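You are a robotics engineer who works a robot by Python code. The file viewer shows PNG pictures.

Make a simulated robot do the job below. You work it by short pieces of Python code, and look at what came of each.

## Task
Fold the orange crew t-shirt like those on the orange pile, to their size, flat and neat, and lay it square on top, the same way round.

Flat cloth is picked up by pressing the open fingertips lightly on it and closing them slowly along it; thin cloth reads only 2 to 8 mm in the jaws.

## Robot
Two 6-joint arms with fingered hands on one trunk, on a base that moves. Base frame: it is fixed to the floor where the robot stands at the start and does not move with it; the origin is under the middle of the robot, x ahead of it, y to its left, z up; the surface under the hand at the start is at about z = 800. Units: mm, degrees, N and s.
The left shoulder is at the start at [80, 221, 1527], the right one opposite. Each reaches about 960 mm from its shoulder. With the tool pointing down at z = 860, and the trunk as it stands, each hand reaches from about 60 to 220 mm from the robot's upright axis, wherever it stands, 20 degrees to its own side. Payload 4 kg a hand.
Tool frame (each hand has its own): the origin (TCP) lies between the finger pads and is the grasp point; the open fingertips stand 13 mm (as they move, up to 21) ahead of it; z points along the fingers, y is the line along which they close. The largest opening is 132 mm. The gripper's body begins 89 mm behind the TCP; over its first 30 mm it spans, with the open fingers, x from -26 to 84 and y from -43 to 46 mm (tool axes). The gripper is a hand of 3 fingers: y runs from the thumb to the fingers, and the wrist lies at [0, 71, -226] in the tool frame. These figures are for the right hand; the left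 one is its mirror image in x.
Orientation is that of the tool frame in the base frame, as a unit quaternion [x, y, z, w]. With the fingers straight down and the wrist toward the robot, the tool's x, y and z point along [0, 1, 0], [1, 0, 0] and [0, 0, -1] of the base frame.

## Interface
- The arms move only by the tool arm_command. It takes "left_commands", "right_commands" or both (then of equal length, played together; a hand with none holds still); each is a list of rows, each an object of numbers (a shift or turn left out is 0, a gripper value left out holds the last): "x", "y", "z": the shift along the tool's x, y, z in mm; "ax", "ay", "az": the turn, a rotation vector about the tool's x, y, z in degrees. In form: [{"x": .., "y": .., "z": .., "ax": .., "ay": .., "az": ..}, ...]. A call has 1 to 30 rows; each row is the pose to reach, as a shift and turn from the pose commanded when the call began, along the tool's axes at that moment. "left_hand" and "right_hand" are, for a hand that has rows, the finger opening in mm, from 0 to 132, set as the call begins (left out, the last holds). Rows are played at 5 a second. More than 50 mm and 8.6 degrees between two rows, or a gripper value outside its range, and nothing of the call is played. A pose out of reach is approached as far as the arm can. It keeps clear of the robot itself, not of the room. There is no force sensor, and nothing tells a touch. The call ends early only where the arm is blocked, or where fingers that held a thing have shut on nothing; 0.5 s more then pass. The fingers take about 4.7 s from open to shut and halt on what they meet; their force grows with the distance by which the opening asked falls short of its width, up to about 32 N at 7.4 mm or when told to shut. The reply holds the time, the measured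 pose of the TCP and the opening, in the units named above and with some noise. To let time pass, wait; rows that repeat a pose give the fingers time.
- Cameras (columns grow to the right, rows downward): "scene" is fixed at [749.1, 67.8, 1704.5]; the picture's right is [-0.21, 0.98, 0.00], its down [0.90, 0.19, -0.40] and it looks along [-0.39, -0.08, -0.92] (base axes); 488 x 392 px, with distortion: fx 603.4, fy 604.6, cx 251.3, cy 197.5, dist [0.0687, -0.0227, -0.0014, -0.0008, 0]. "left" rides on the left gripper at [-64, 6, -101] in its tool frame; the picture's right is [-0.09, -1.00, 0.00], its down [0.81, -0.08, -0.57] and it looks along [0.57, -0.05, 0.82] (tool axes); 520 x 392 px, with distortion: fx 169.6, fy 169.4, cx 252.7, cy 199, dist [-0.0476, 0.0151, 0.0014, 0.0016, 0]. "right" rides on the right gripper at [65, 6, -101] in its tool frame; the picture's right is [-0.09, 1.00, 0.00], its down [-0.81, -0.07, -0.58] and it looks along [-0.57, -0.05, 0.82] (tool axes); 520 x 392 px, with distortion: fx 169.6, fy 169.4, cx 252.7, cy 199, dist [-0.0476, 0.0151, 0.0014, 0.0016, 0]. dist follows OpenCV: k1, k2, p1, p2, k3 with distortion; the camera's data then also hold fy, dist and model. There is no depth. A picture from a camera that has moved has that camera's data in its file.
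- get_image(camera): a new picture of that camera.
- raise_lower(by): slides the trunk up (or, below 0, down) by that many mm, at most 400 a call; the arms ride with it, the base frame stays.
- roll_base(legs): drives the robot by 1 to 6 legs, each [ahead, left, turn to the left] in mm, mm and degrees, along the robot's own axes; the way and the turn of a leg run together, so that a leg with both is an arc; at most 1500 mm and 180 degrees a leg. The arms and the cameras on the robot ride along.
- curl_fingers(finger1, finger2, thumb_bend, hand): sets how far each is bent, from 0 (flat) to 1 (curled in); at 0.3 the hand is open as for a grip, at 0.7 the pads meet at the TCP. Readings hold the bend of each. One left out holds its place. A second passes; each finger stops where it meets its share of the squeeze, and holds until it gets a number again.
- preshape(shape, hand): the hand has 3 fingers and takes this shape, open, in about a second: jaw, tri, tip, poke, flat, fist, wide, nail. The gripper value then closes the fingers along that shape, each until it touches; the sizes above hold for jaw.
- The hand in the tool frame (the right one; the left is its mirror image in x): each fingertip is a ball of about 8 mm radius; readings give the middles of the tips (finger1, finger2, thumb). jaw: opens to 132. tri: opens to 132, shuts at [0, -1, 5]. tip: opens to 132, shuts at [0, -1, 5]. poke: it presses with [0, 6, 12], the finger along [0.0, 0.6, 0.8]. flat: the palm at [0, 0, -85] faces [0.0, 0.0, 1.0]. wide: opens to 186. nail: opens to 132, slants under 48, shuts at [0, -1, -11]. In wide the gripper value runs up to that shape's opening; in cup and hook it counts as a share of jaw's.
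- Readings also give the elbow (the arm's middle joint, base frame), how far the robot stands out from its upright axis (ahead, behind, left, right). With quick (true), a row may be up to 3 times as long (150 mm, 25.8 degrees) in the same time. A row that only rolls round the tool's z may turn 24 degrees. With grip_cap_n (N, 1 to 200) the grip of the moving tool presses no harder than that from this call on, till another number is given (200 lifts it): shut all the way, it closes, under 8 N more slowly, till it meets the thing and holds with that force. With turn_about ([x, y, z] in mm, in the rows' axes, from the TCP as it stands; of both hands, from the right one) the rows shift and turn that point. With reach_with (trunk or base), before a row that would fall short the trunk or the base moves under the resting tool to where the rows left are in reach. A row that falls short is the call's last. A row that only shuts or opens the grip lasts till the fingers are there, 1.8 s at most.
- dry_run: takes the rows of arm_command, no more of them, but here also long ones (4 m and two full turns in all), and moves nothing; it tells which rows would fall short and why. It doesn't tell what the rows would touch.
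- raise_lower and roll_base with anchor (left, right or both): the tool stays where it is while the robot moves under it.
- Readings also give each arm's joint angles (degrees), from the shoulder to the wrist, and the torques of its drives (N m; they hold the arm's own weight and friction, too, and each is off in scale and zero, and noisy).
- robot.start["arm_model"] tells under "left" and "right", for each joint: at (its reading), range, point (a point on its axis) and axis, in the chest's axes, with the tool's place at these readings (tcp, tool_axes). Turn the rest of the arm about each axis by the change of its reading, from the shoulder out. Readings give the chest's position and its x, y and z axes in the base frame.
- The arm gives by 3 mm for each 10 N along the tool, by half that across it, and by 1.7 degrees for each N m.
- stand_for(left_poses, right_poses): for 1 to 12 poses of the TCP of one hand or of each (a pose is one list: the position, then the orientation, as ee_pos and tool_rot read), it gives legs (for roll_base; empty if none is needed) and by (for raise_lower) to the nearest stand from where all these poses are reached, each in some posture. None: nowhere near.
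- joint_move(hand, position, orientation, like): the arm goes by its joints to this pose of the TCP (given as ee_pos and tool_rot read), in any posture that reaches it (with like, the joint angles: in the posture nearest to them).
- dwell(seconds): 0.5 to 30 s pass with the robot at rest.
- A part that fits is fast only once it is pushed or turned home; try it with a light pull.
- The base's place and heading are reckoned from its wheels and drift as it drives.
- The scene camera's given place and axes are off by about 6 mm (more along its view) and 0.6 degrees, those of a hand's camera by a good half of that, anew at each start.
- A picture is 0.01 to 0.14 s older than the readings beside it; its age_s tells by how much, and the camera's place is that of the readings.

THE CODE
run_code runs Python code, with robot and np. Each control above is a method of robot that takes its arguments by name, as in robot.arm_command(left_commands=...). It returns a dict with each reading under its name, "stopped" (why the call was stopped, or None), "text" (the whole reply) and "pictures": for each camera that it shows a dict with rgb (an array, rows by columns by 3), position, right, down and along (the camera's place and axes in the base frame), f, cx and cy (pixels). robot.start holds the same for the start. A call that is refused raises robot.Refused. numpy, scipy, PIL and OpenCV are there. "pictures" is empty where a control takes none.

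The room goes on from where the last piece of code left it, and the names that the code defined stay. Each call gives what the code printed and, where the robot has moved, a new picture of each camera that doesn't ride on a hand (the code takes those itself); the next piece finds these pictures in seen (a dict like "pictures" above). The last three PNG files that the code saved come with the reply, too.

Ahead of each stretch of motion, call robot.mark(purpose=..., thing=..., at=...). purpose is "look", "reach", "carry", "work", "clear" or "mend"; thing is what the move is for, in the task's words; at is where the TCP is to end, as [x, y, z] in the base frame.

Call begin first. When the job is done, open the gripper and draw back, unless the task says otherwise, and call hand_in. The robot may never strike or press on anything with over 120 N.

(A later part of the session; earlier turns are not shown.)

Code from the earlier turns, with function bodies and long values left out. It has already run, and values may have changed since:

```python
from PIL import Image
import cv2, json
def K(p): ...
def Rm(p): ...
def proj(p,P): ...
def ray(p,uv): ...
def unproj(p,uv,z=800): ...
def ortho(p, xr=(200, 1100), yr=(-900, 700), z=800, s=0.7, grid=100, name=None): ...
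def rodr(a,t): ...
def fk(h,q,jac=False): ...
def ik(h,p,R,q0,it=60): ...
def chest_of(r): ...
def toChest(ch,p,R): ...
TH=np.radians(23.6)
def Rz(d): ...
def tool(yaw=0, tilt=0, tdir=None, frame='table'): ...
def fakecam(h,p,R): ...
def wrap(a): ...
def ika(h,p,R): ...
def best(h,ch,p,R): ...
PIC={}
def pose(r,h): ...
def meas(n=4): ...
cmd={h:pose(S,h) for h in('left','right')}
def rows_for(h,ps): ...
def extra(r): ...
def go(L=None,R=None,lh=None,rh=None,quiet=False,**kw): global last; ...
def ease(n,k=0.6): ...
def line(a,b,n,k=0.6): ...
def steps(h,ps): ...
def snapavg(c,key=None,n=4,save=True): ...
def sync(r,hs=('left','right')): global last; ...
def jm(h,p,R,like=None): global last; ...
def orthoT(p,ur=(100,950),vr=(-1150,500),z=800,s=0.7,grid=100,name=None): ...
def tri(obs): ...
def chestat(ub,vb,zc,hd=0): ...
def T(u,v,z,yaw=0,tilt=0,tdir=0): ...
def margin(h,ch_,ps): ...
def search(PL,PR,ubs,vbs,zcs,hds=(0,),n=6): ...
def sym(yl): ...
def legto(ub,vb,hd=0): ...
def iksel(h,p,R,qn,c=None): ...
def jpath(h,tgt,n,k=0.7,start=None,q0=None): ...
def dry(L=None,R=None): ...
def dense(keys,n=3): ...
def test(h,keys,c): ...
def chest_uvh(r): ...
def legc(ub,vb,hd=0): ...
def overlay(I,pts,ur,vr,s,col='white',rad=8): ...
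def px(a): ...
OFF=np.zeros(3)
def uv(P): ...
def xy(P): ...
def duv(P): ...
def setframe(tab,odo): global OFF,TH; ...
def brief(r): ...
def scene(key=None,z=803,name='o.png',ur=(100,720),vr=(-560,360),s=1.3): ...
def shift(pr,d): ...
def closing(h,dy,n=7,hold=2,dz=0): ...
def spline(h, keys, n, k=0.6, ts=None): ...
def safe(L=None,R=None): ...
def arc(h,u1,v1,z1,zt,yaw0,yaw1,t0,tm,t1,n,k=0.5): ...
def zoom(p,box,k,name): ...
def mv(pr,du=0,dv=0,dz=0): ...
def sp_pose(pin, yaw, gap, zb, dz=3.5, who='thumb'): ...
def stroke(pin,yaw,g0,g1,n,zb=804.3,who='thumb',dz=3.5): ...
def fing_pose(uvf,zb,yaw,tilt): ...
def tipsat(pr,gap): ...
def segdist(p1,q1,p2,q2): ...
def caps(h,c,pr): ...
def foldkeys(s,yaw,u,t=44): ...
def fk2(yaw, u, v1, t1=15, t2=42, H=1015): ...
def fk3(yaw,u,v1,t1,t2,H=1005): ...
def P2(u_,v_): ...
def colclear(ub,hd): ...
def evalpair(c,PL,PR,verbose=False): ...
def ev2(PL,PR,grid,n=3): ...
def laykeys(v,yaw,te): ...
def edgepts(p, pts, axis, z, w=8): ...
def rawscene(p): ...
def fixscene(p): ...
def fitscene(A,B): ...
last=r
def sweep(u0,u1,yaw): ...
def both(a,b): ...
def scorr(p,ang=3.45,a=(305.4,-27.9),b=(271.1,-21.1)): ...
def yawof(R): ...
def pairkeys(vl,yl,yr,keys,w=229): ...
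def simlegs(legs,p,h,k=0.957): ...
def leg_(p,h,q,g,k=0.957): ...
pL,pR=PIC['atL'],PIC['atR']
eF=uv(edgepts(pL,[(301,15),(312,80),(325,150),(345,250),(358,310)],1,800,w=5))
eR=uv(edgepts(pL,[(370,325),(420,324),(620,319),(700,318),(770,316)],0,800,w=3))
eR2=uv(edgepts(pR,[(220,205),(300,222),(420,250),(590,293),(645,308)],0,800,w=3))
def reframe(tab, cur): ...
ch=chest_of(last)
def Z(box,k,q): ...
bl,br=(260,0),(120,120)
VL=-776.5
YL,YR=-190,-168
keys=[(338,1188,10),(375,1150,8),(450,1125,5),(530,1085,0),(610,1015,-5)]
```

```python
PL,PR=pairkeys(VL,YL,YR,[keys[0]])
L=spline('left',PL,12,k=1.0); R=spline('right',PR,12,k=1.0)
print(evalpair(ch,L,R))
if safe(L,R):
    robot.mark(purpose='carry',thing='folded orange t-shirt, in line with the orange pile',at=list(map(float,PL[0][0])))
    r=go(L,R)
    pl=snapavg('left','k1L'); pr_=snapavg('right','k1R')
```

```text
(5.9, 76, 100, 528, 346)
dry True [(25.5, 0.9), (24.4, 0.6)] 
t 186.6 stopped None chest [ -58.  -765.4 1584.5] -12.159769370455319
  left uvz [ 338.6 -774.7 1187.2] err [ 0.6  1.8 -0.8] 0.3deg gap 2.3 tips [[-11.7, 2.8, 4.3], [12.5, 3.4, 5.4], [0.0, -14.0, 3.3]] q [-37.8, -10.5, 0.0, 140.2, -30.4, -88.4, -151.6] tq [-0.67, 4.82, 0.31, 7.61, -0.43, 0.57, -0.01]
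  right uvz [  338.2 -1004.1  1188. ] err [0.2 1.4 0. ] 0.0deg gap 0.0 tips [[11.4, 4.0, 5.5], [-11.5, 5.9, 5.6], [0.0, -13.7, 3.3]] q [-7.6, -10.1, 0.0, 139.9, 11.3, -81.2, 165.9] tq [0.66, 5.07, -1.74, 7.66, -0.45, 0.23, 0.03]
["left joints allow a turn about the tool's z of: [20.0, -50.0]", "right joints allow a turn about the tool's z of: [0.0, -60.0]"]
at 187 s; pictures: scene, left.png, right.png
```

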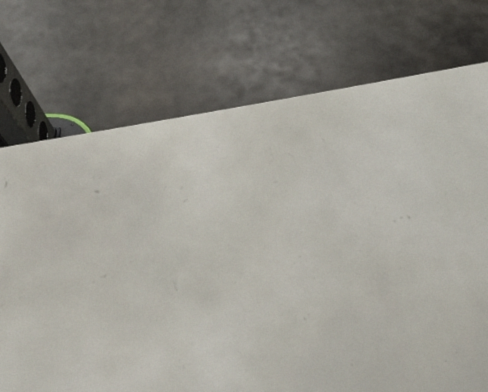

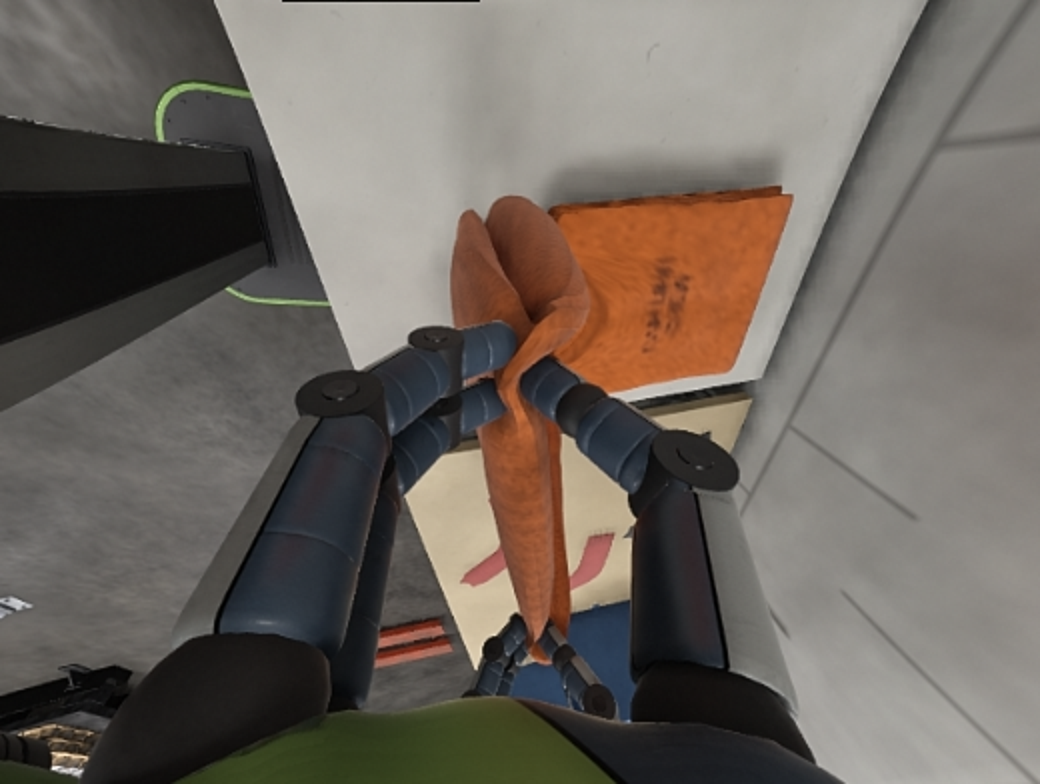

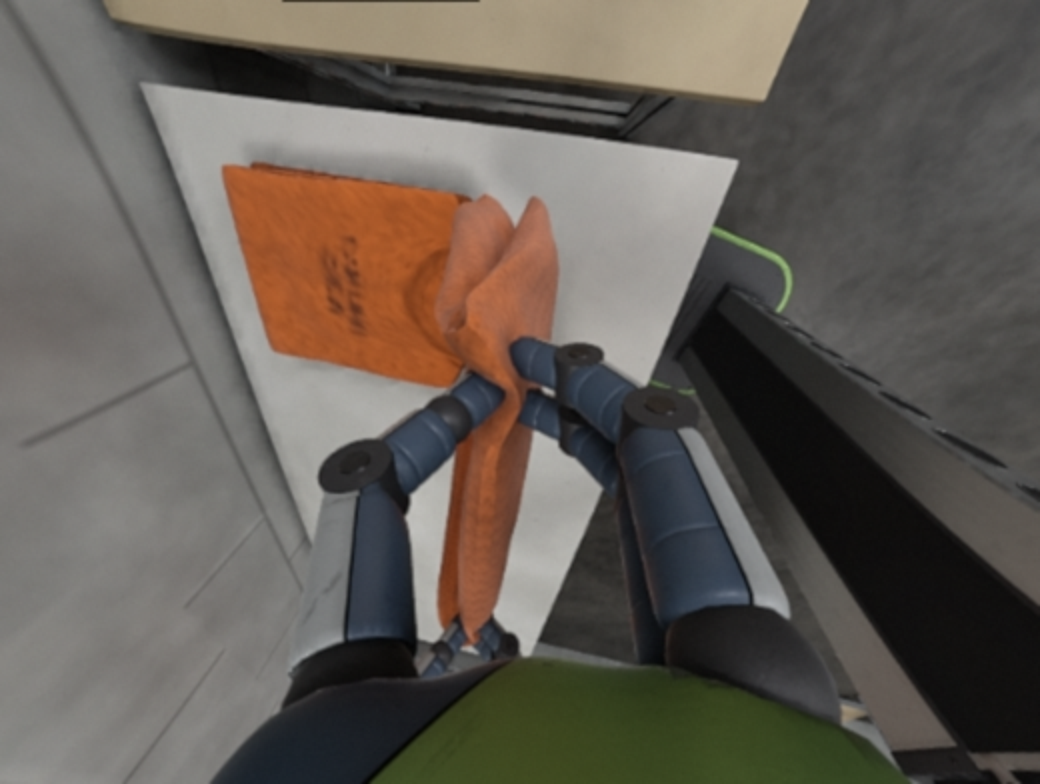

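```python
def og(p,ur,vr,z,s=1.0): return np.asarray(orthoT(p,ur,vr,z,s,0)).astype(np.float32)
def offs(pa,pb,z,ur=(570,690),vr=(-1000,-790)):
    a=og(pa,ur,vr,z)[...,0]; b=og(pb,(ur[0]-30,ur[1]+30),(vr[0]-30,vr[1]+30),z)[...,0]
    a=cv2.GaussianBlur(a,(0,0),2); b=cv2.GaussianBlur(b,(0,0),2)
    m=cv2.matchTemplate(b,a,cv2.TM_CCOEFF_NORMED); i,j=np.unravel_index(m.argmax(),m.shape); return int(30-i),int(30-j),round(float(m.max()),2)
for z in(835,840,845,850,855,860):
    print(z,'LL',offs(PIC['atL'],PIC['k1L'],z),'RR',offs(PIC['atR'],PIC['k1R'],z),'LR',offs(PIC['k1L'],PIC['k1R'],z))
ims=[orthoT(PIC[k],ur=(300,920),vr=(-1130,-700),z=850,s=0.85,grid=50) for k in('atL','k1L','k1R')]
W,H=ims[0].size; I=Image.new('RGB',(3*W,H))
for i,m in enumerate(ims): I.paste(m,(i*W,0))
I.save('a.png')
ims=[orthoT(PIC[k],ur=(100,950),vr=(-1200,-650),z=800,s=0.65,grid=50) for k in('atL','k1L','k1R')]
W,H=ims[0].size; I=Image.new('RGB',(3*W,H))
for i,m in enumerate(ims): I.paste(m,(i*W,0))
I.save('b.png')
```

```text
835 LL (-1, -8, 0.88) RR (0, -5, 0.88) LR (-4, 16, 0.98)
840 LL (-1, -5, 0.88) RR (0, -3, 0.87) LR (-4, 12, 0.98)
845 LL (0, -3, 0.88) RR (0, -1, 0.87) LR (-4, 8, 0.98)
850 LL (0, -1, 0.88) RR (-1, 1, 0.87) LR (-4, 4, 0.98)
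855 LL (0, 2, 0.87) RR (-1, 3, 0.86) LR (-4, 0, 0.98)
860 LL (1, 4, 0.88) RR (-1, 5, 0.86) LR (-4, -5, 0.98)
at 187 s; pictures: a.png, b.png
```

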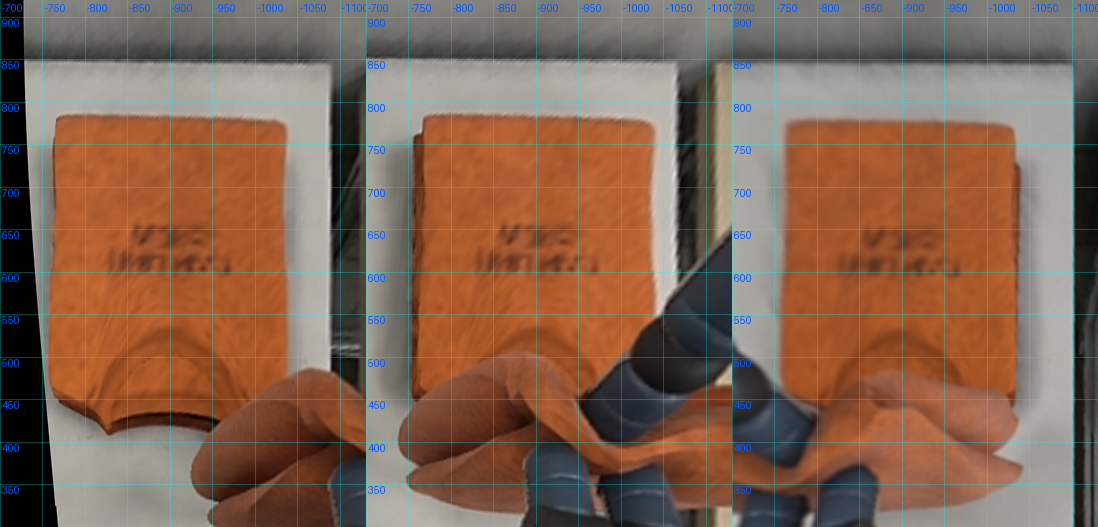

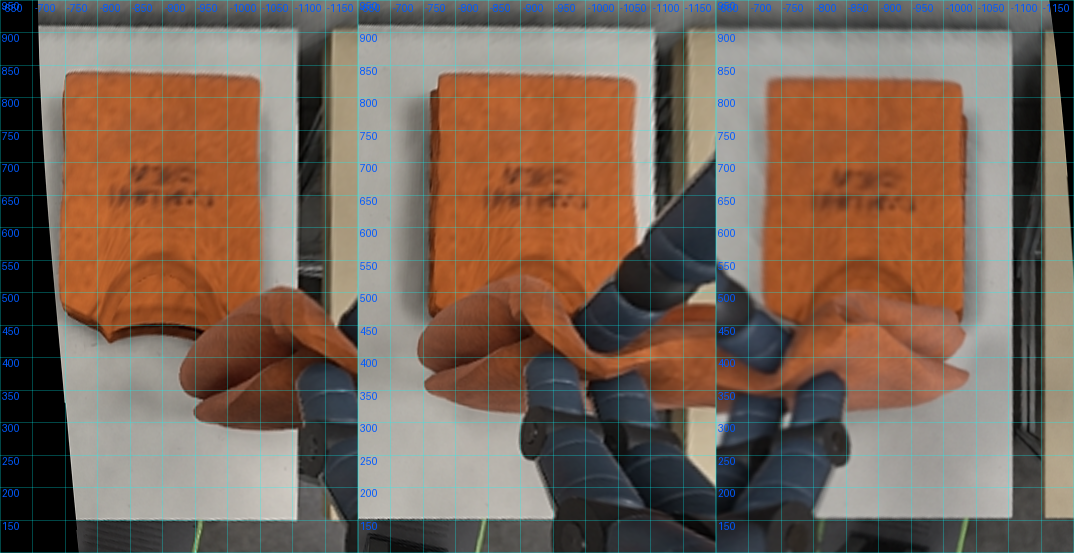

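```python
VL=-782.5
keys=[(362,1153,9),(440,1123,5),(525,1085,0),(608,1015,-5)]
PL,PR=pairkeys(VL,YL,YR+1,keys)
L=spline('left',PL,17,k=0.7); R=spline('right',PR,17,k=0.7)
print(evalpair(ch,L,R)); print(np.round([uv(p) for p,_ in L]))
if safe(L,R):
    robot.mark(purpose='carry',thing='folded orange t-shirt, onto the orange pile',at=list(map(float,PL[-1][0])))
    r=go(L,R)
    pl=snapavg('left','k5L'); pr_=snapavg('right','k5R')
```

```text
(6.2, 127, 100, 238, 264)
[[ 342. -778. 1180.]
 [ 349. -781. 1167.]
 [ 360. -782. 1155.]
 [ 374. -783. 1146.]
 [ 394. -783. 1138.]
 [ 418. -783. 1131.]
 [ 441. -783. 1122.]
 [ 465. -783. 1113.]
 [ 488. -783. 1103.]
 [ 511. -783. 1093.]
 [ 532. -783. 1081.]
 [ 551. -783. 1068.]
 [ 567. -783. 1055.]
 [ 582. -783. 1042.]
 [ 594. -783. 1030.]
 [ 602. -783. 1021.]
 [ 608. -783. 1015.]]
dry True [(25.5, 1.4), (25.6, 1.4)] 
t 191.1 stopped None chest [ -54.2 -766.  1584.5] -12.159769370455319
  left uvz [ 608.1 -780.6 1013.7] err [ 0.1  1.9 -1.3] 0.0deg gap 2.3 tips [[-11.7, 2.8, 4.3], [12.2, 3.3, 6.2], [-0.6, -13.7, 3.2]] q [-10.2, 23.6, 0.0, 71.2, -7.4, -60.2, -165.5] tq [0.06, 16.24, 0.17, 8.29, -0.23, 0.63, 0.16]
  right uvz [  608.4 -1010.   1015.2] err [0.4 1.5 0.2] 0.1deg gap 0.0 tips [[11.4, 4.0, 5.5], [-12.3, 4.4, 5.3], [-0.2, -10.4, 3.8]] q [-9.5, 34.4, 0.0, 53.8, 12.0, -54.8, 160.7] tq [0.64, 19.78, -2.01, 8.46, -0.42, 0.13, -0.02]
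["left joints allow a turn about the tool's z of: [0.0, -100.0]", "right joints allow a turn about the tool's z of: [0.0, -50.0]"]
at 192 s; pictures: scene, left.png, right.png
```

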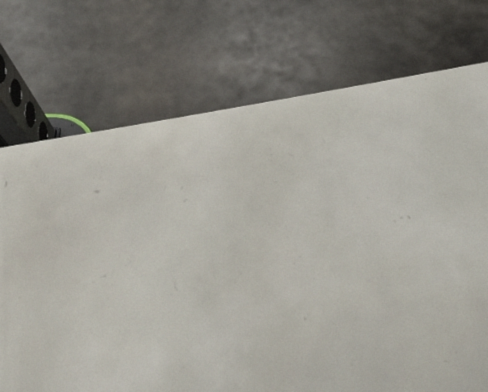

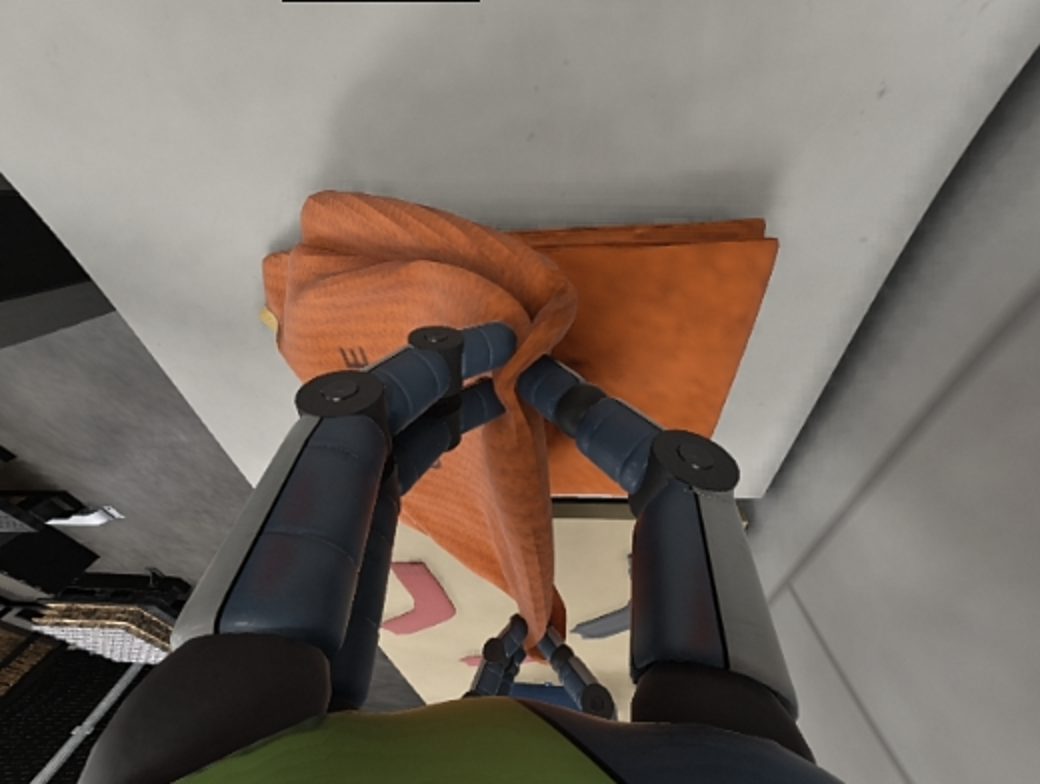

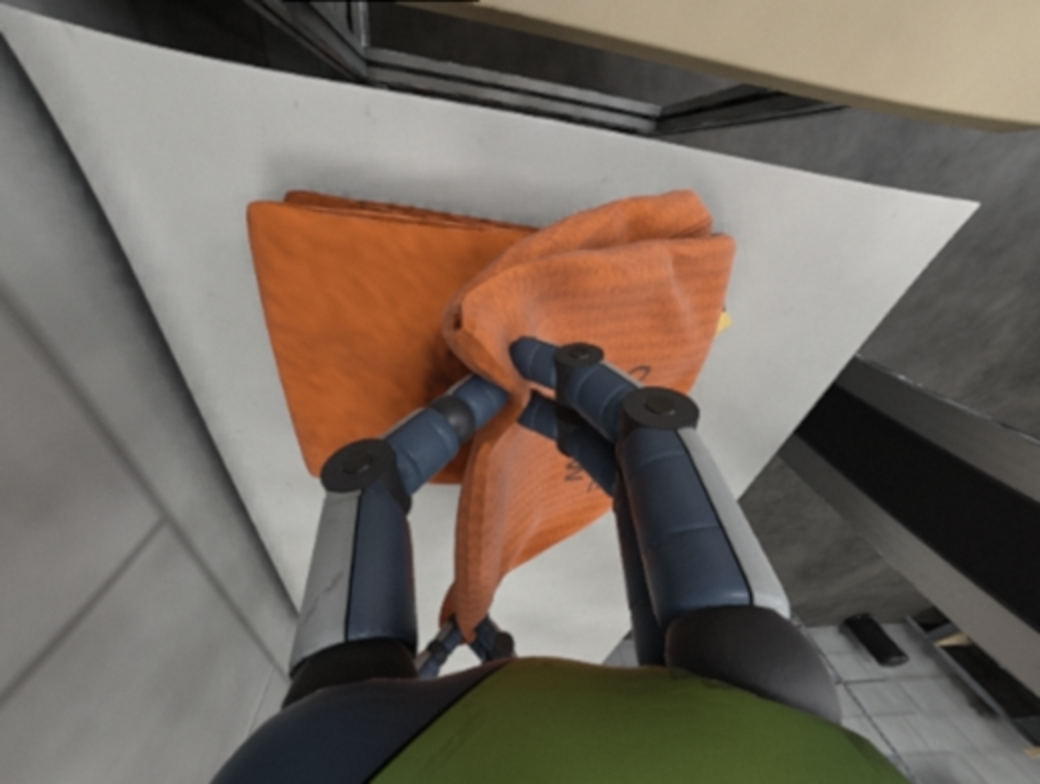

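```python
ims=[orthoT(PIC[k],ur=(330,830),vr=(-1130,-670),z=858,s=1.15,grid=50) for k in('k5L','k5R')]
W,H=ims[0].size; I=Image.new('RGB',(2*W,H))
for i,m in enumerate(ims): I.paste(m,(i*W,0))
I.save('a.png')
zoom(PIC['k5L'],(120,80,310,200),5,'b.png'); zoom(PIC['k5R'],(205,80,385,200),5,'c.png')
print(uv(PIC['k5L']['position']),uv(PIC['k5R']['position']))
```

```text
[ 621.8 -715.2 1113.7] [  624.7 -1073.3  1114.5]
at 192 s; pictures: a.png, b.png, c.png
```

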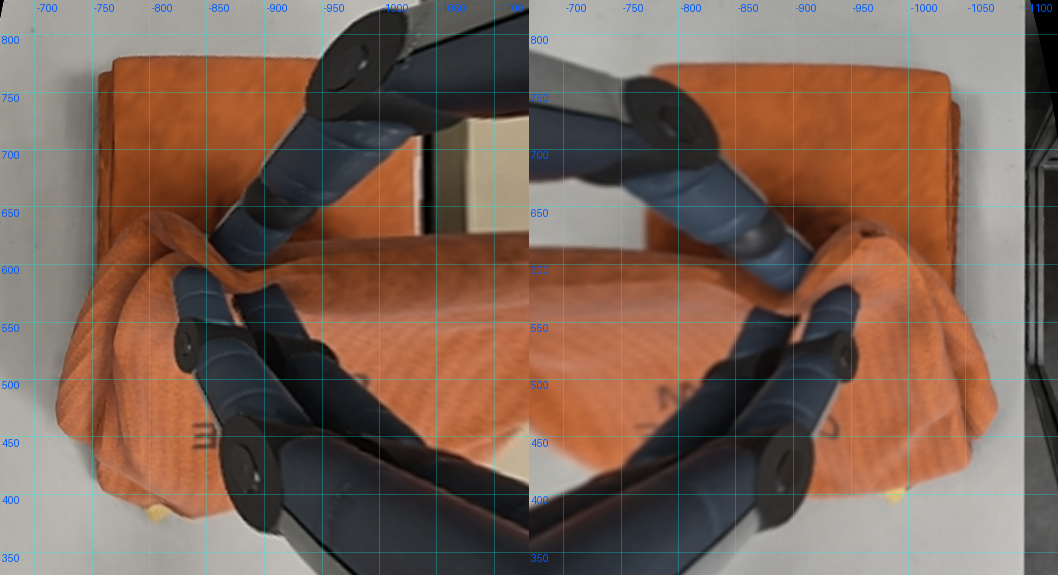

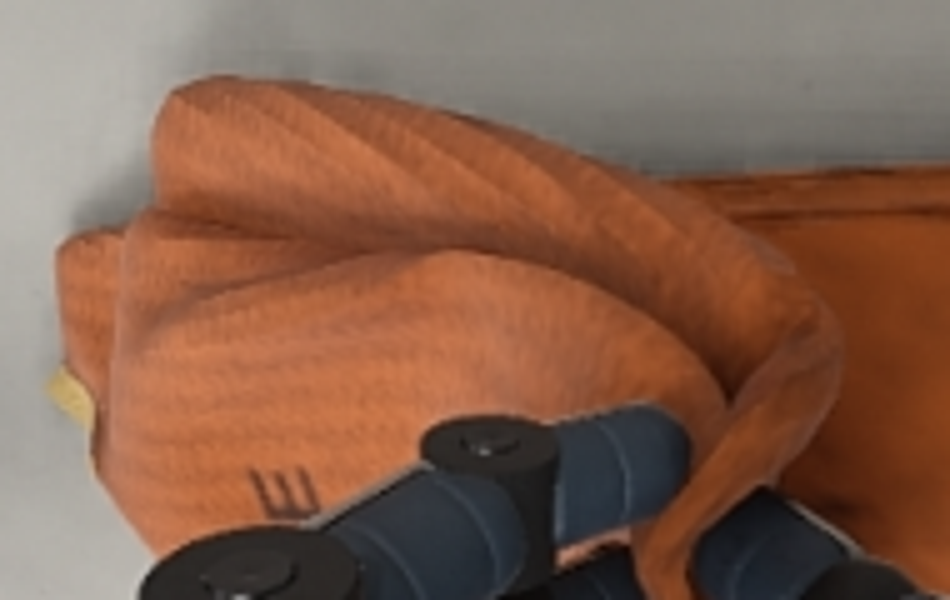

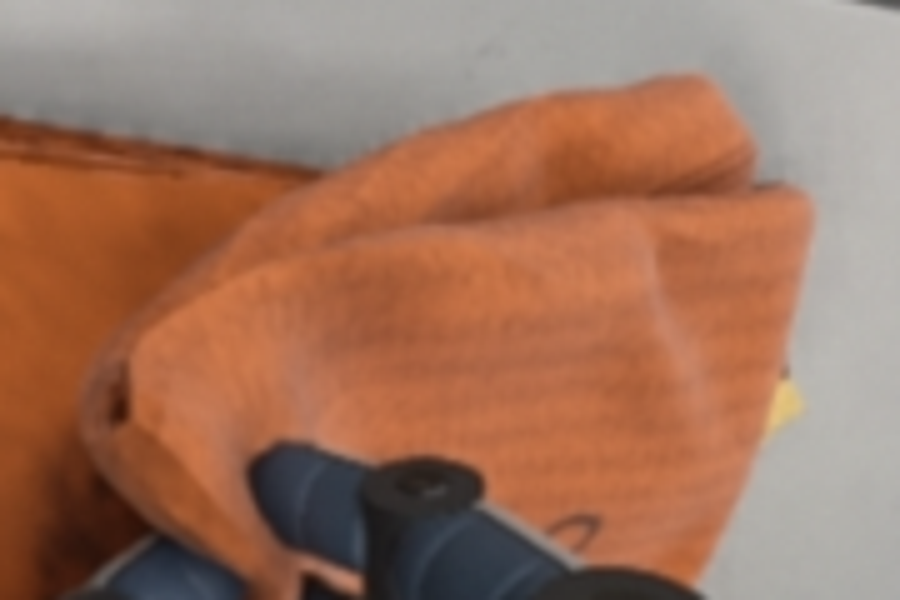

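```python
pS=PIC['hangS']
print('scene cover',[uv(unproj(pS,[q],800))[0][:2].round().tolist() for q in((0,0),(487,0),(0,391),(487,391),(0,200),(487,200))])
ch=chest_of(last)
def sym(u,z,t,vc,w=229,toe=10,ub=None):
    return T(u,vc+w/2,z,-180-toe,t,0),T(u,vc-w/2,z,-180+toe,t,0)
def evs(ub,zc,keys,vc=-330,w=229,toe=10,hd=0,vb=None):
    c=chestat(ub,vc if vb is None else vb,zc,hd)
    for k in keys:
        a,b=sym(*k,vc,w,toe); print(' ',ub,zc,k,evalpair(c,[a],[b]),best('left',c,*a))
evs(140,1585,[(800,1245,5),(815,1160,5),(700,1040,10),(580,920,20),(480,830,30),(480,830,15)])
evs(160,1380,[(775,825,0),(775,825,20),(775,825,-20),(800,815,0),(800,815,-15),(680,980,10),(560,1050,0),(790,1005,0)],w=300)
evs(-130,1380,[(270,1050,0),(200,930,10),(150,830,30),(150,830,0),(150,830,-20),(300,825,0)],w=300)
evs(-190,1380,[(210,1050,0),(180,930,10),(150,830,30),(150,830,45),(150,830,0),(150,830,-20),(300,825,0)],w=300)
```

```text
scene cover [[-150.0, -528.0], [57.0, 359.0], [558.0, -577.0], [716.0, 94.0], [260.0, -559.0], [440.0, 208.0]]
  140 1585 (800, 1245, 5) (-8.0, 124, 300, 64, 415) (518, -8, [-11, 29, 0, 100, -1, -84, -180])
  140 1585 (815, 1160, 5) (-8.0, 124, 281, 49, 402) (558, -8, [-10, 25, 0, 91, -1, -71, 180])
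  140 1585 (700, 1040, 10) (-3.5, 124, 148, 166, 287) (513, -3, [-14, 1, 0, 102, -5, -53, -175])
  140 1585 (580, 920, 20) (30.8, 125, 88, 291, 163) (534, 31, [-23, -19, 0, 97, -37, -23, -141])
  140 1585 (480, 830, 30) (41.6, 127, 117, 396, 66) (609, 42, [-46, -24, 0, 77, -106, -38, -59])
  140 1585 (480, 830, 15) (42.2, 126, 112, 389, 76) (580, 42, [-34, -24, 0, 85, -68, -23, -101])
  160 1380 (775, 825, 0) (-4.8, 195, 225, 80, 74) (577, -5, [-7, 14, 0, 86, 2, -60, 177])
  160 1380 (775, 825, 20) (-5.7, 195, 160, 96, 68) (544, -6, [-8, 3, 0, 94, -1, -37, 178])
  160 1380 (775, 825, -20) (-4.9, 195, 301, 46, 68) (639, -5, [-6, 28, 0, 67, 5, -75, 177])
  160 1380 (800, 815, 0) (-4.2, 195, 247, 55, 64) (603, -4, [-7, 18, 0, 79, 3, -57, 176])
  160 1380 (800, 815, -15) (-4.2, 195, 306, 29, 61) (648, -4, [-6, 29, 0, 64, 4, -68, 176])
  160 1380 (680, 980, 10) (-7.0, 195, 153, 186, 146) (391, -7, [-10, 2, 0, 127, -1, -78, 179])
  160 1380 (560, 1050, 0) (-6.4, 195, 149, 295, 145) (281, -6, [-13, 1, 0, 146, -2, -107, -178])
  160 1380 (790, 1005, 0) (-5.5, 195, 283, 65, 195) (510, -5, [-7, 25, 0, 102, 2, -86, 177])
  -130 1380 (270, 1050, 0) (-6.4, 195, 149, 585, 145) (281, -6, [-13, 1, 0, 146, -2, -107, -178])
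  -130 1380 (200, 930, 10) (1.6, 195, 105, 666, 177) (287, 2, [-22, -33, 0, 145, -11, -63, -169])
  -130 1380 (150, 830, 30) (16.7, 197, 151, 726, 66) (395, 17, [-62, -49, 0, 126, -75, -53, -93])
  -130 1380 (150, 830, 0) (8.0, 196, 103, 705, 79) (356, 8, [-23, -38, 0, 133, -10, -56, -164])
  -130 1380 (150, 830, -20) (-1.7, 195, 74, 671, 73) (386, -2, [-15, -24, 0, 128, 1, -83, -174])
  -130 1380 (300, 825, 0) (-6.4, 195, 84, 555, 74) (439, -6, [-12, -14, 0, 117, -1, -63, -178])
  -190 1380 (210, 1050, 0) (-6.4, 195, 149, 645, 145) (281, -6, [-13, 1, 0, 146, -2, -107, -178])
  -190 1380 (180, 930, 10) (-1.5, 195, 80, 686, 165) (310, -1, [-17, -26, 0, 142, -7, -66, -173])
  -190 1380 (150, 830, 30) (23.0, 196, 102, 726, 66) (405, 23, [-32, -43, 0, 124, -62, -27, -116])
  -190 1380 (150, 830, 45) (21.9, 197, 121, 732, 50) (447, 22, [-46, -44, 0, 116, -104, -41, -75])
  -190 1380 (150, 830, 0) (-0.5, 195, 81, 705, 79) (383, -1, [-17, -28, 0, 128, -5, -60, -173])
  -190 1380 (150, 830, -20) (-4.7, 195, 82, 671, 73) (422, -5, [-12, -15, 0, 121, 2, -85, -177])
  -190 1380 (300, 825, 0) (-7.7, 195, 121, 555, 74) (480, -8, [-10, -5, 0, 109, 0, -64, 180])
at 192 s; pictures: none, as the robot has not moved
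```

```python
def evs(ub,zc,keys,vc=-330,w=229,yl=-184,yr=-170,hd=-12,dv=170):
    c=chestat(ub,vc+dv,zc,hd); print('stand',ub,zc,hd,dv,'col',round(colclear(ub,hd)))
    for u,z,t in keys:
        a,b=T(u,vc+w/2,z,yl,t,0),T(u,vc-w/2,z,yr,t,0); print('  ',(u,z,t),evalpair(c,[a],[b]),best('left',c,*a)[:2],best('right',c,*b))
for hd,dv in((-12,170),(-5,190)):
  ub=140 if hd<-10 else 155
  evs(ub,1585,[(800,1245,5),(815,1160,5),(700,1040,10),(580,920,20),(480,830,30)],hd=hd,dv=dv)
  evs(ub,1380,[(775,825,0),(775,825,20),(775,825,-20),(800,815,0),(680,980,10),(570,1050,0),(790,1005,0)],w=300,hd=hd,dv=dv)
  evs(-170,1380,[(260,1050,0),(190,930,10),(150,830,30),(150,830,45),(150,830,0),(150,830,-20),(300,825,0)],w=300,hd=hd,dv=dv)
```

```text
stand 140 1585 -12 170 col 51
   (800, 1245, 5) (6.4, 116, 299, 64, 421) (529, 11) (560, 6, [-5, 34, 0, 90, 11, -81, 166])
   (815, 1160, 5) (9.0, 117, 281, 49, 406) (567, 15) (598, 9, [-5, 32, 0, 80, 12, -68, 163])
   (700, 1040, 10) (15.2, 117, 161, 166, 287) (534, 30) (544, 15, [-3, 7, 0, 94, 16, -54, 157])
   (580, 920, 20) (46.7, 117, 75, 291, 163) (567, 57) (552, 47, [1, -14, 0, 92, 43, -27, 125])
   (480, 830, 30) (39.4, 118, 30, 396, 66) (647, 39) (614, 44, [13, -22, 0, 75, 112, -32, 48])
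stand 140 1380 -12 170 col 51
   (775, 825, 0) (16.7, 188, 236, 80, 74) (594, 17) (638, 17, [-1, 26, 0, 68, 16, -57, 155])
   (775, 825, 20) (28.3, 188, 176, 96, 68) (565, 31) (600, 28, [0, 14, 0, 79, 28, -39, 144])
   (775, 825, -20) (8.5, 188, 309, 46, 68) (652, 11) (703, 13, [-3, 45, 0, 38, 11, -64, 159])
   (800, 815, 0) (16.4, 188, 258, 55, 64) (618, 16) (664, 18, [-2, 31, 0, 58, 16, -52, 154])
   (680, 980, 10) (12.7, 187, 171, 186, 152) (423, 16) (458, 13, [2, 12, 0, 113, 17, -78, 159])
   (570, 1050, 0) (5.4, 187, 173, 285, 155) (338, 5) (362, 8, [5, 12, 0, 132, 18, -106, 164])
   (790, 1005, 0) (9.1, 187, 288, 65, 204) (529, 9) (581, 10, [-2, 35, 0, 85, 13, -81, 162])
stand -170 1380 -12 170 col 361
   (260, 1050, 0) (5.4, 187, 173, 595, 155) (338, 5) (362, 8, [5, 12, 0, 132, 18, -106, 164])
   (190, 930, 10) (11.5, 179, 51, 676, 149) (348, 12) (343, 12, [12, -17, 0, 135, 25, -74, 148])
   (150, 830, 30) (25.9, 131, -46, 726, 66) (446, 31) (420, 26, [28, -35, 0, 121, 67, -48, 98])
   (150, 830, 45) (25.7, 105, -58, 732, 50) (490, 26) (459, 29, [38, -37, 0, 113, 93, -56, 70])
   (150, 830, 0) (23.2, 175, 33, 705, 79) (410, 24) (406, 23, [12, -21, 0, 124, 23, -69, 144])
   (150, 830, -20) (17.3, 187, 99, 671, 73) (435, 25) (448, 17, [6, -9, 0, 115, 12, -90, 155])
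   (300, 825, 0) (18.6, 188, 121, 555, 74) (483, 27) (507, 19, [3, 1, 0, 103, 17, -67, 153])
stand 155 1585 -5 190 col 52
   (800, 1245, 5) (8.2, 116, 299, 64, 417) (554, 14) (522, 8, [5, 29, 0, 99, 14, -85, 164])
   (815, 1160, 5) (11.2, 117, 285, 49, 403) (591, 18) (562, 11, [5, 26, 0, 90, 14, -72, 161])
   (700, 1040, 10) (20.0, 117, 160, 166, 287) (556, 33) (515, 20, [8, 1, 0, 101, 20, -56, 152])
   (580, 920, 20) (47.3, 117, 40, 291, 163) (586, 55) (536, 47, [17, -19, 0, 96, 52, -32, 113])
   (480, 830, 30) (33.2, 100, -3, 396, 66) (662, 33) (609, 42, [38, -24, 0, 77, 97, -47, 52])
stand 155 1380 -5 190 col 52
   (775, 825, 0) (19.7, 188, 245, 80, 74) (614, 20) (607, 20, [9, 20, 0, 78, 18, -61, 152])
   (775, 825, 20) (32.8, 188, 187, 96, 68) (585, 35) (573, 33, [12, 9, 0, 87, 31, -42, 139])
   (775, 825, -20) (14.4, 188, 318, 46, 68) (671, 14) (670, 15, [7, 35, 0, 56, 11, -73, 157])
   (800, 815, 0) (20.3, 188, 266, 55, 64) (638, 20) (633, 20, [9, 24, 0, 69, 18, -57, 152])
   (680, 980, 10) (16.2, 187, 178, 186, 152) (448, 19) (427, 16, [14, 7, 0, 120, 21, -81, 156])
   (570, 1050, 0) (6.2, 187, 176, 285, 153) (367, 6) (332, 6, [18, 8, 0, 138, 22, -109, 161])
   (790, 1005, 0) (11.8, 187, 290, 65, 212) (552, 12) (545, 12, [9, 29, 0, 94, 15, -86, 160])
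stand -170 1380 -5 190 col 377
   (260, 1050, 0) (7.0, 187, 184, 595, 156) (377, 7) (345, 7, [17, 10, 0, 135, 21, -108, 161])
   (190, 930, 10) (9.9, 159, 29, 676, 143) (379, 18) (334, 10, [28, -19, 0, 137, 31, -78, 141])
   (150, 830, 30) (25.8, 77, -36, 726, 66) (465, 34) (419, 26, [49, -35, 0, 121, 69, -61, 91])
   (150, 830, 45) (25.6, 46, -6, 732, 50) (506, 26) (461, 30, [61, -36, 0, 113, 89, -72, 71])
   (150, 830, 0) (21.8, 152, 6, 705, 79) (437, 29) (398, 22, [28, -23, 0, 125, 27, -72, 136])
   (150, 830, -20) (23.1, 175, 80, 671, 73) (465, 24) (436, 23, [19, -12, 0, 118, 14, -91, 149])
   (300, 825, 0) (23.4, 184, 139, 555, 74) (513, 28) (493, 23, [15, -2, 0, 106, 20, -69, 149])
at 192 s; pictures: none, as the robot has not moved
```

```python
keys=[(590,1100,0),(620,1250,5)]
PL,PR=pairkeys(VL,YL+4,YR,keys)
L=spline('left',PL,11,k=0.8); R=spline('right',PR,11,k=0.8)
print(evalpair(ch,L,R))
if safe(L,R):
    robot.mark(purpose='mend',thing='orange t-shirt whose hem flaps rolled out',at=list(map(float,PL[-1][0])))
    r=go(L,R)
    pl=snapavg('left','h2L',n=2); pr_=snapavg('right','h2R',n=2)
```

```text
(5.1, 121, 254, 242, 271)
dry True [(30.3, 1.8), (30.0, 1.5)] 
t 194.3 stopped None chest [ -54.5 -765.9 1584.5] -12.159769370455319
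  left uvz [ 619.7 -780.2 1248.9] err [-0.3  2.3 -1.1] 0.5deg gap 2.3 tips [[-11.7, 2.8, 4.3], [12.2, 3.3, 6.2], [-0.6, -13.7, 3.2]] q [-11.8, 29.9, 0.0, 100.4, -12.9, -87.0, -166.5] tq [-0.43, 17.35, 0.12, 7.32, -0.18, 0.65, 0.07]
  right uvz [  619.9 -1009.8  1250.3] err [-0.1  1.7  0.3] 0.1deg gap 0.0 tips [[11.4, 4.0, 5.5], [-12.3, 4.4, 5.3], [-0.2, -10.4, 3.8]] q [-9.4, 36.6, 0.0, 88.5, 9.8, -81.1, 167.2] tq [0.15, 21.1, -1.84, 8.06, -0.48, 0.13, 0.05]
["left joints allow a turn about the tool's z of: [0.0, -70.0]", "right joints allow a turn about the tool's z of: [0.0, -80.0]"]
at 196 s; pictures: scene, left.png, right.png
```

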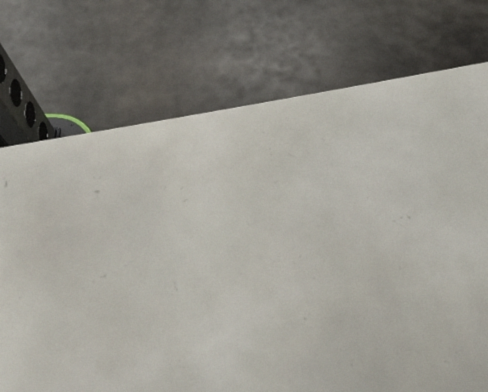

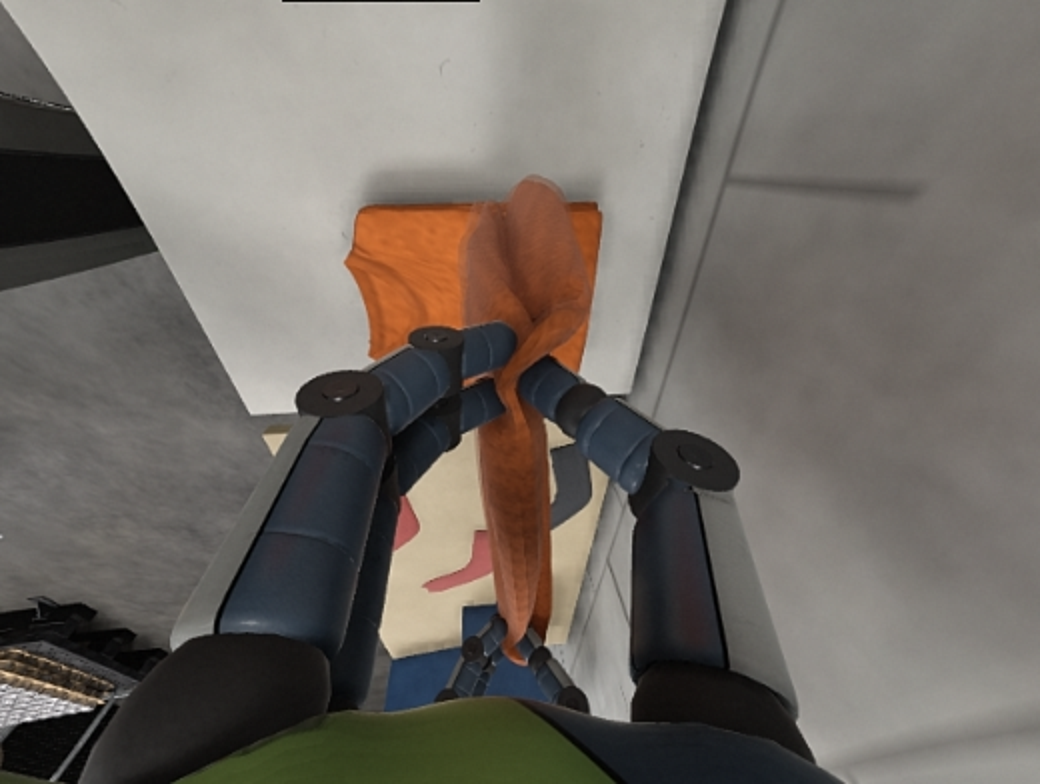

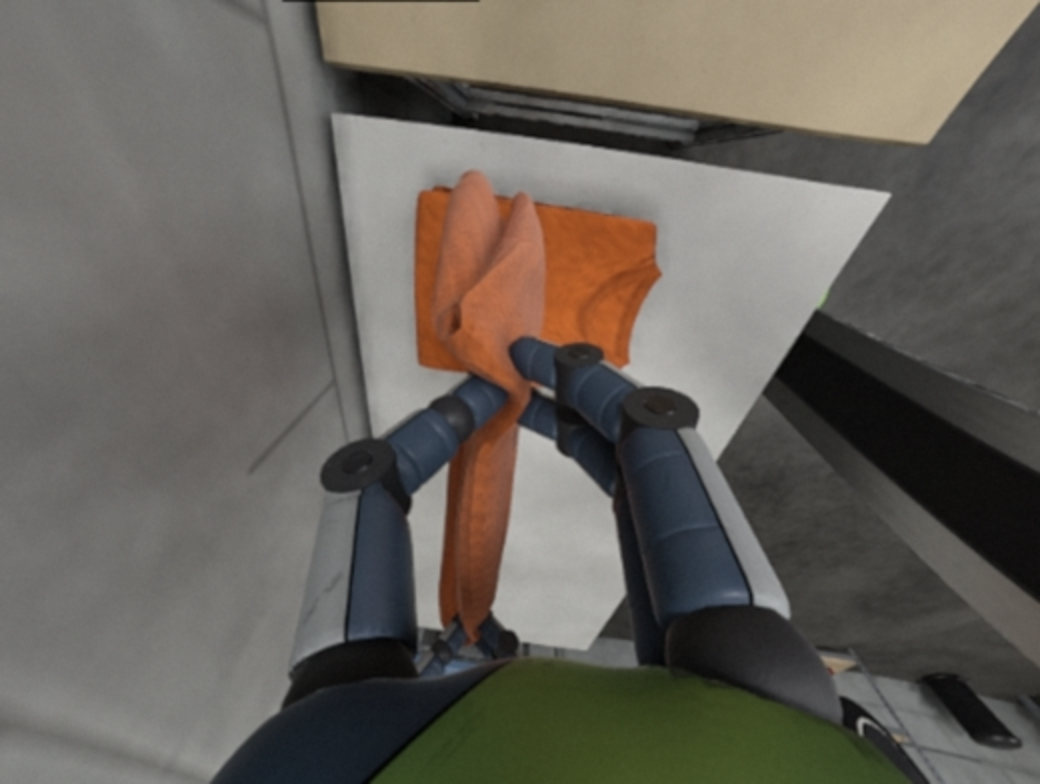

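```python
p0_,h0_=chest_uvh(last)
legs=[leg_(p0_,h0_,(122,-238),h0_)]; print(legs)
d_=np.array([122-p0_[0],-238-p0_[1],0])
robot.mark(purpose='mend',thing='orange t-shirt, back to the free table',at=list(map(float,mv(cmd['left'],*d_)[0])))
r=robot.roll_base(legs=legs); sync(r); ch=chest_of(last); brief(r); extra(r)
pl=snapavg('left','m1L',n=2); pr_=snapavg('right','m1R',n=2)
```

```text
[[61.3, 553.3, 0.0]]
t 199.9 stopped None chest [ 121.2 -225.5 1584.5] -11.563622069908389
  left uvz [ 796.1 -232.5 1249.1] err [0. 0. 0.] 0.0deg gap 2.3 tips [[-11.7, 2.8, 4.3], [12.2, 3.3, 6.2], [-0.6, -13.7, 3.2]] q [-11.8, 29.9, 0.0, 100.3, -12.9, -86.9, -166.4] tq [0.1, 17.11, -0.14, 6.89, -0.27, 0.65, 0.03]
  right uvz [ 798.2 -461.7 1250.1] err [0. 0. 0.] 0.0deg gap 0.0 tips [[11.4, 4.0, 5.5], [-12.3, 4.4, 5.3], [-0.2, -10.4, 3.8]] q [-9.4, 36.6, 0.0, 88.5, 9.8, -81.0, 167.2] tq [-0.17, 21.01, -2.03, 7.48, -0.36, 0.22, 0.06]
at 202 s; pictures: scene, left.png, right.png
```

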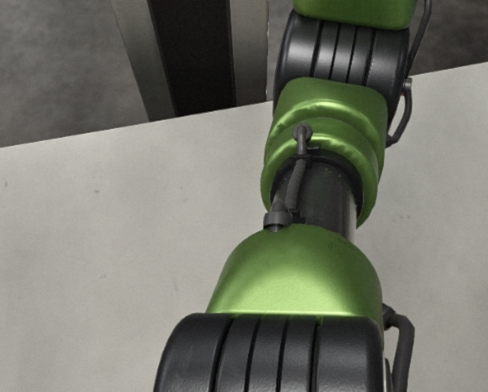

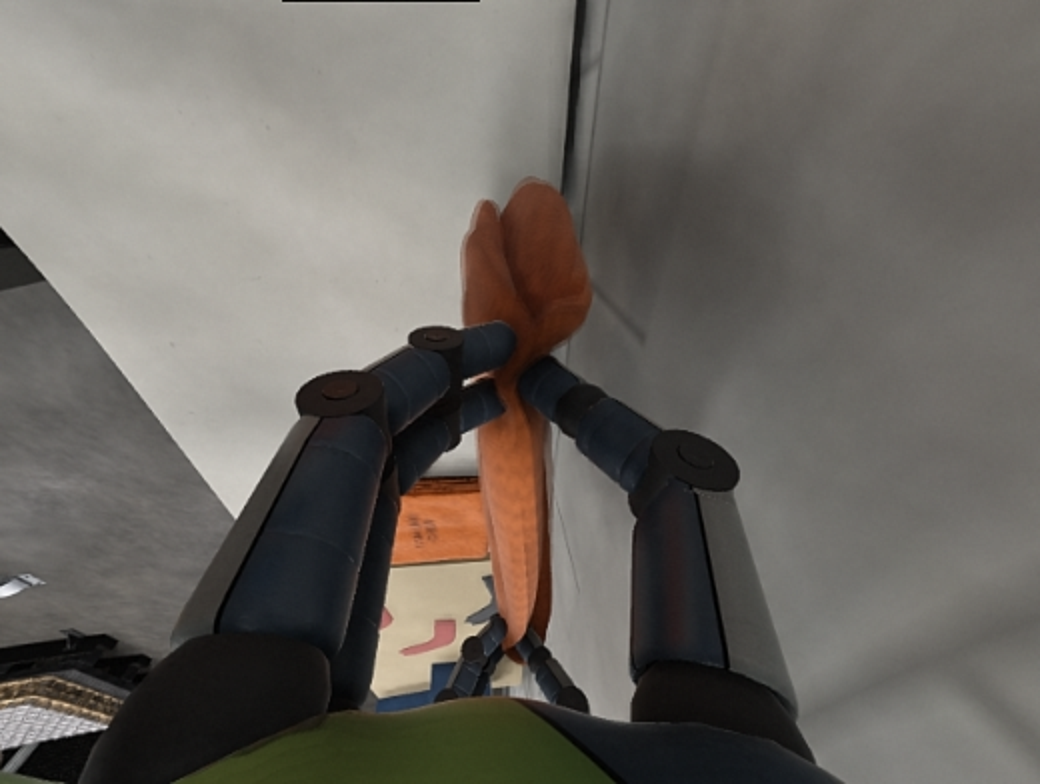

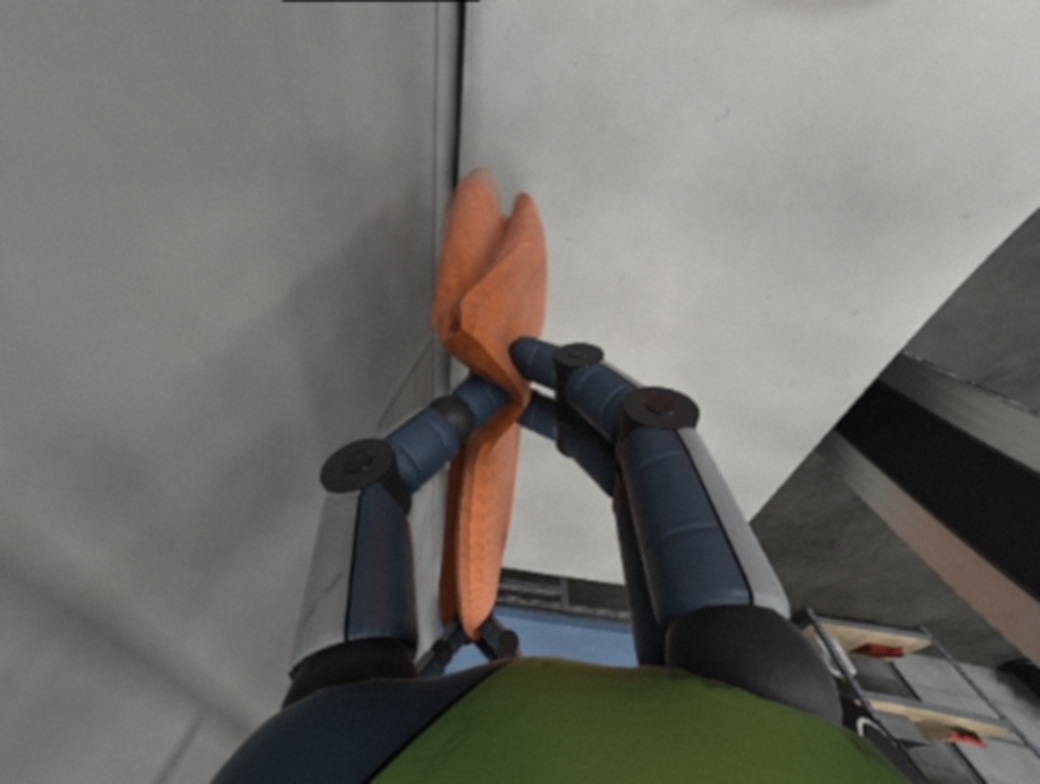

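```python
pL,pR=PIC['m1L'],PIC['m1R']
eF=uv(edgepts(pL,[(60,297),(100,347),(140,398),(215,492)],1,800,w=5)); print(eF)
eF2=uv(edgepts(pR,[(1030,218),(980,270),(930,326),(810,460),(760,515)],1,800,w=5)); print(eF2)
eB=uv(edgepts(pL,[(574,20),(570,80),(565,150)],1,800,w=2)); print(eB)
eB=uv(edgepts(pR,[(466,20),(463,80),(460,150)],1,800,w=2)); print(eB)
for e in(eF,eF2): print(np.polyfit(e[:,1]+350,e[:,0],1)*[1000,1])
for nm,p,q in(('L shoulder',pL,(486,202)),('L hem',pL,(533,180)),('R sh',pR,(523,194)),('R hem',pR,(478,170))):
    print(nm,uv(unproj(p,px([q]),930))[0])
```

```text
[[ 152.4 -322.   800. ]
 [ 153.5 -406.   800. ]
 [ 154.  -510.7  800. ]
 [ 157.3 -776.3  800. ]]
[[ 161.2 -552.3  800. ]
 [ 162.2 -488.6  800. ]
 [ 159.8 -403.4  800. ]
 [ 157.7 -100.   800. ]
 [ 156.7   89.2  800. ]]
[[ 911.6  -23.1  800. ]
 [ 911.7  -74.7  800. ]
 [ 911.3 -146.5  800. ]]
[[ 911.6 -655.9  800. ]
 [ 911.2 -603.7  800. ]
 [ 911.1 -531.2  800. ]]
[-10.7 152.6]
[ -8.1 160. ]
L shoulder [ 801.1 -197.9  930. ]
L hem [ 851.6 -177.5  930. ]
R sh [ 812.5 -498.3  930. ]
R hem [ 863.1 -514.2  930. ]
at 202 s; pictures: none, as the robot has not moved
```

```python
reframe([(150,-350),(150,-850)],[(155.5,-350),(158.5,-850)])
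ch=chest_of(last); print(chest_uvh(last),[uv(cmd[h][0]) for h in cmd])
VL=float(uv(cmd['left'][0])[1])
keys=[(803,1180,2),(765,1120,5),(680,1012,12),(585,912,20),(505,848,27),(464,826,30)]
PL,PR=pairkeys(VL,-184,-170,keys)
L=spline('left',PL,24,k=0.6); R=spline('right',PR,24,k=0.6)
print(evalpair(ch,L,R))
if safe(L,R) and evalpair(ch,L,R)[2]>10:
    robot.mark(purpose='mend',thing='orange t-shirt, laid face down on the table',at=list(map(float,PL[-1][0])))
    r=go(L,R)
    pl=snapavg('left','m2L'); pr_=snapavg('right','m2R')
```

```text
TH 25.653185052996633 OFF [-19.5 -16.    0. ] res [[2.842170943040401e-14, 0.004499959500662953], [2.842170943040401e-14, -0.004499959500890327]]
(array([ 116.5, -225.3, 1584.5]), np.float64(-11.907392621779861)) [array([ 791.3, -236.3, 1249.1]), array([ 792. , -465.5, 1250.1])]
(4.1, 117, 56, 56, 62)
dry True [(30.6, 1.8), (30.7, 1.8)] 
t 208.5 stopped None chest [ 112.2 -222.  1584.6] -11.901826932898855
  left uvz [ 464.5 -234.9  825.8] err [ 0.5  1.4 -0.2] 0.4deg gap 2.7 tips [[-12.3, 3.1, 3.3], [11.1, 4.7, 4.9], [-0.6, -13.7, 3.2]] q [-63.1, -13.0, 0.0, 68.6, -82.3, -64.3, -62.4] tq [-0.02, 3.61, 0.26, 5.35, -0.67, -0.26, 0.1]
  right uvz [ 464.6 -464.1  825.3] err [ 0.6  1.2 -0.7] 0.1deg gap 0.0 tips [[11.4, 4.0, 5.5], [-11.7, 4.1, 4.7], [-0.2, -10.4, 3.8]] q [-3.6, -21.5, 0.0, 74.6, 137.8, -21.2, 29.5] tq [0.85, 0.86, -1.59, 5.88, -0.25, -1.06, 0.01]
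["left joints allow a turn about the tool's z of: [60.0, -270.0]", "right joints allow a turn about the tool's z of: [0.0, -330.0]"]
at 209 s; pictures: scene, left.png, right.png
```

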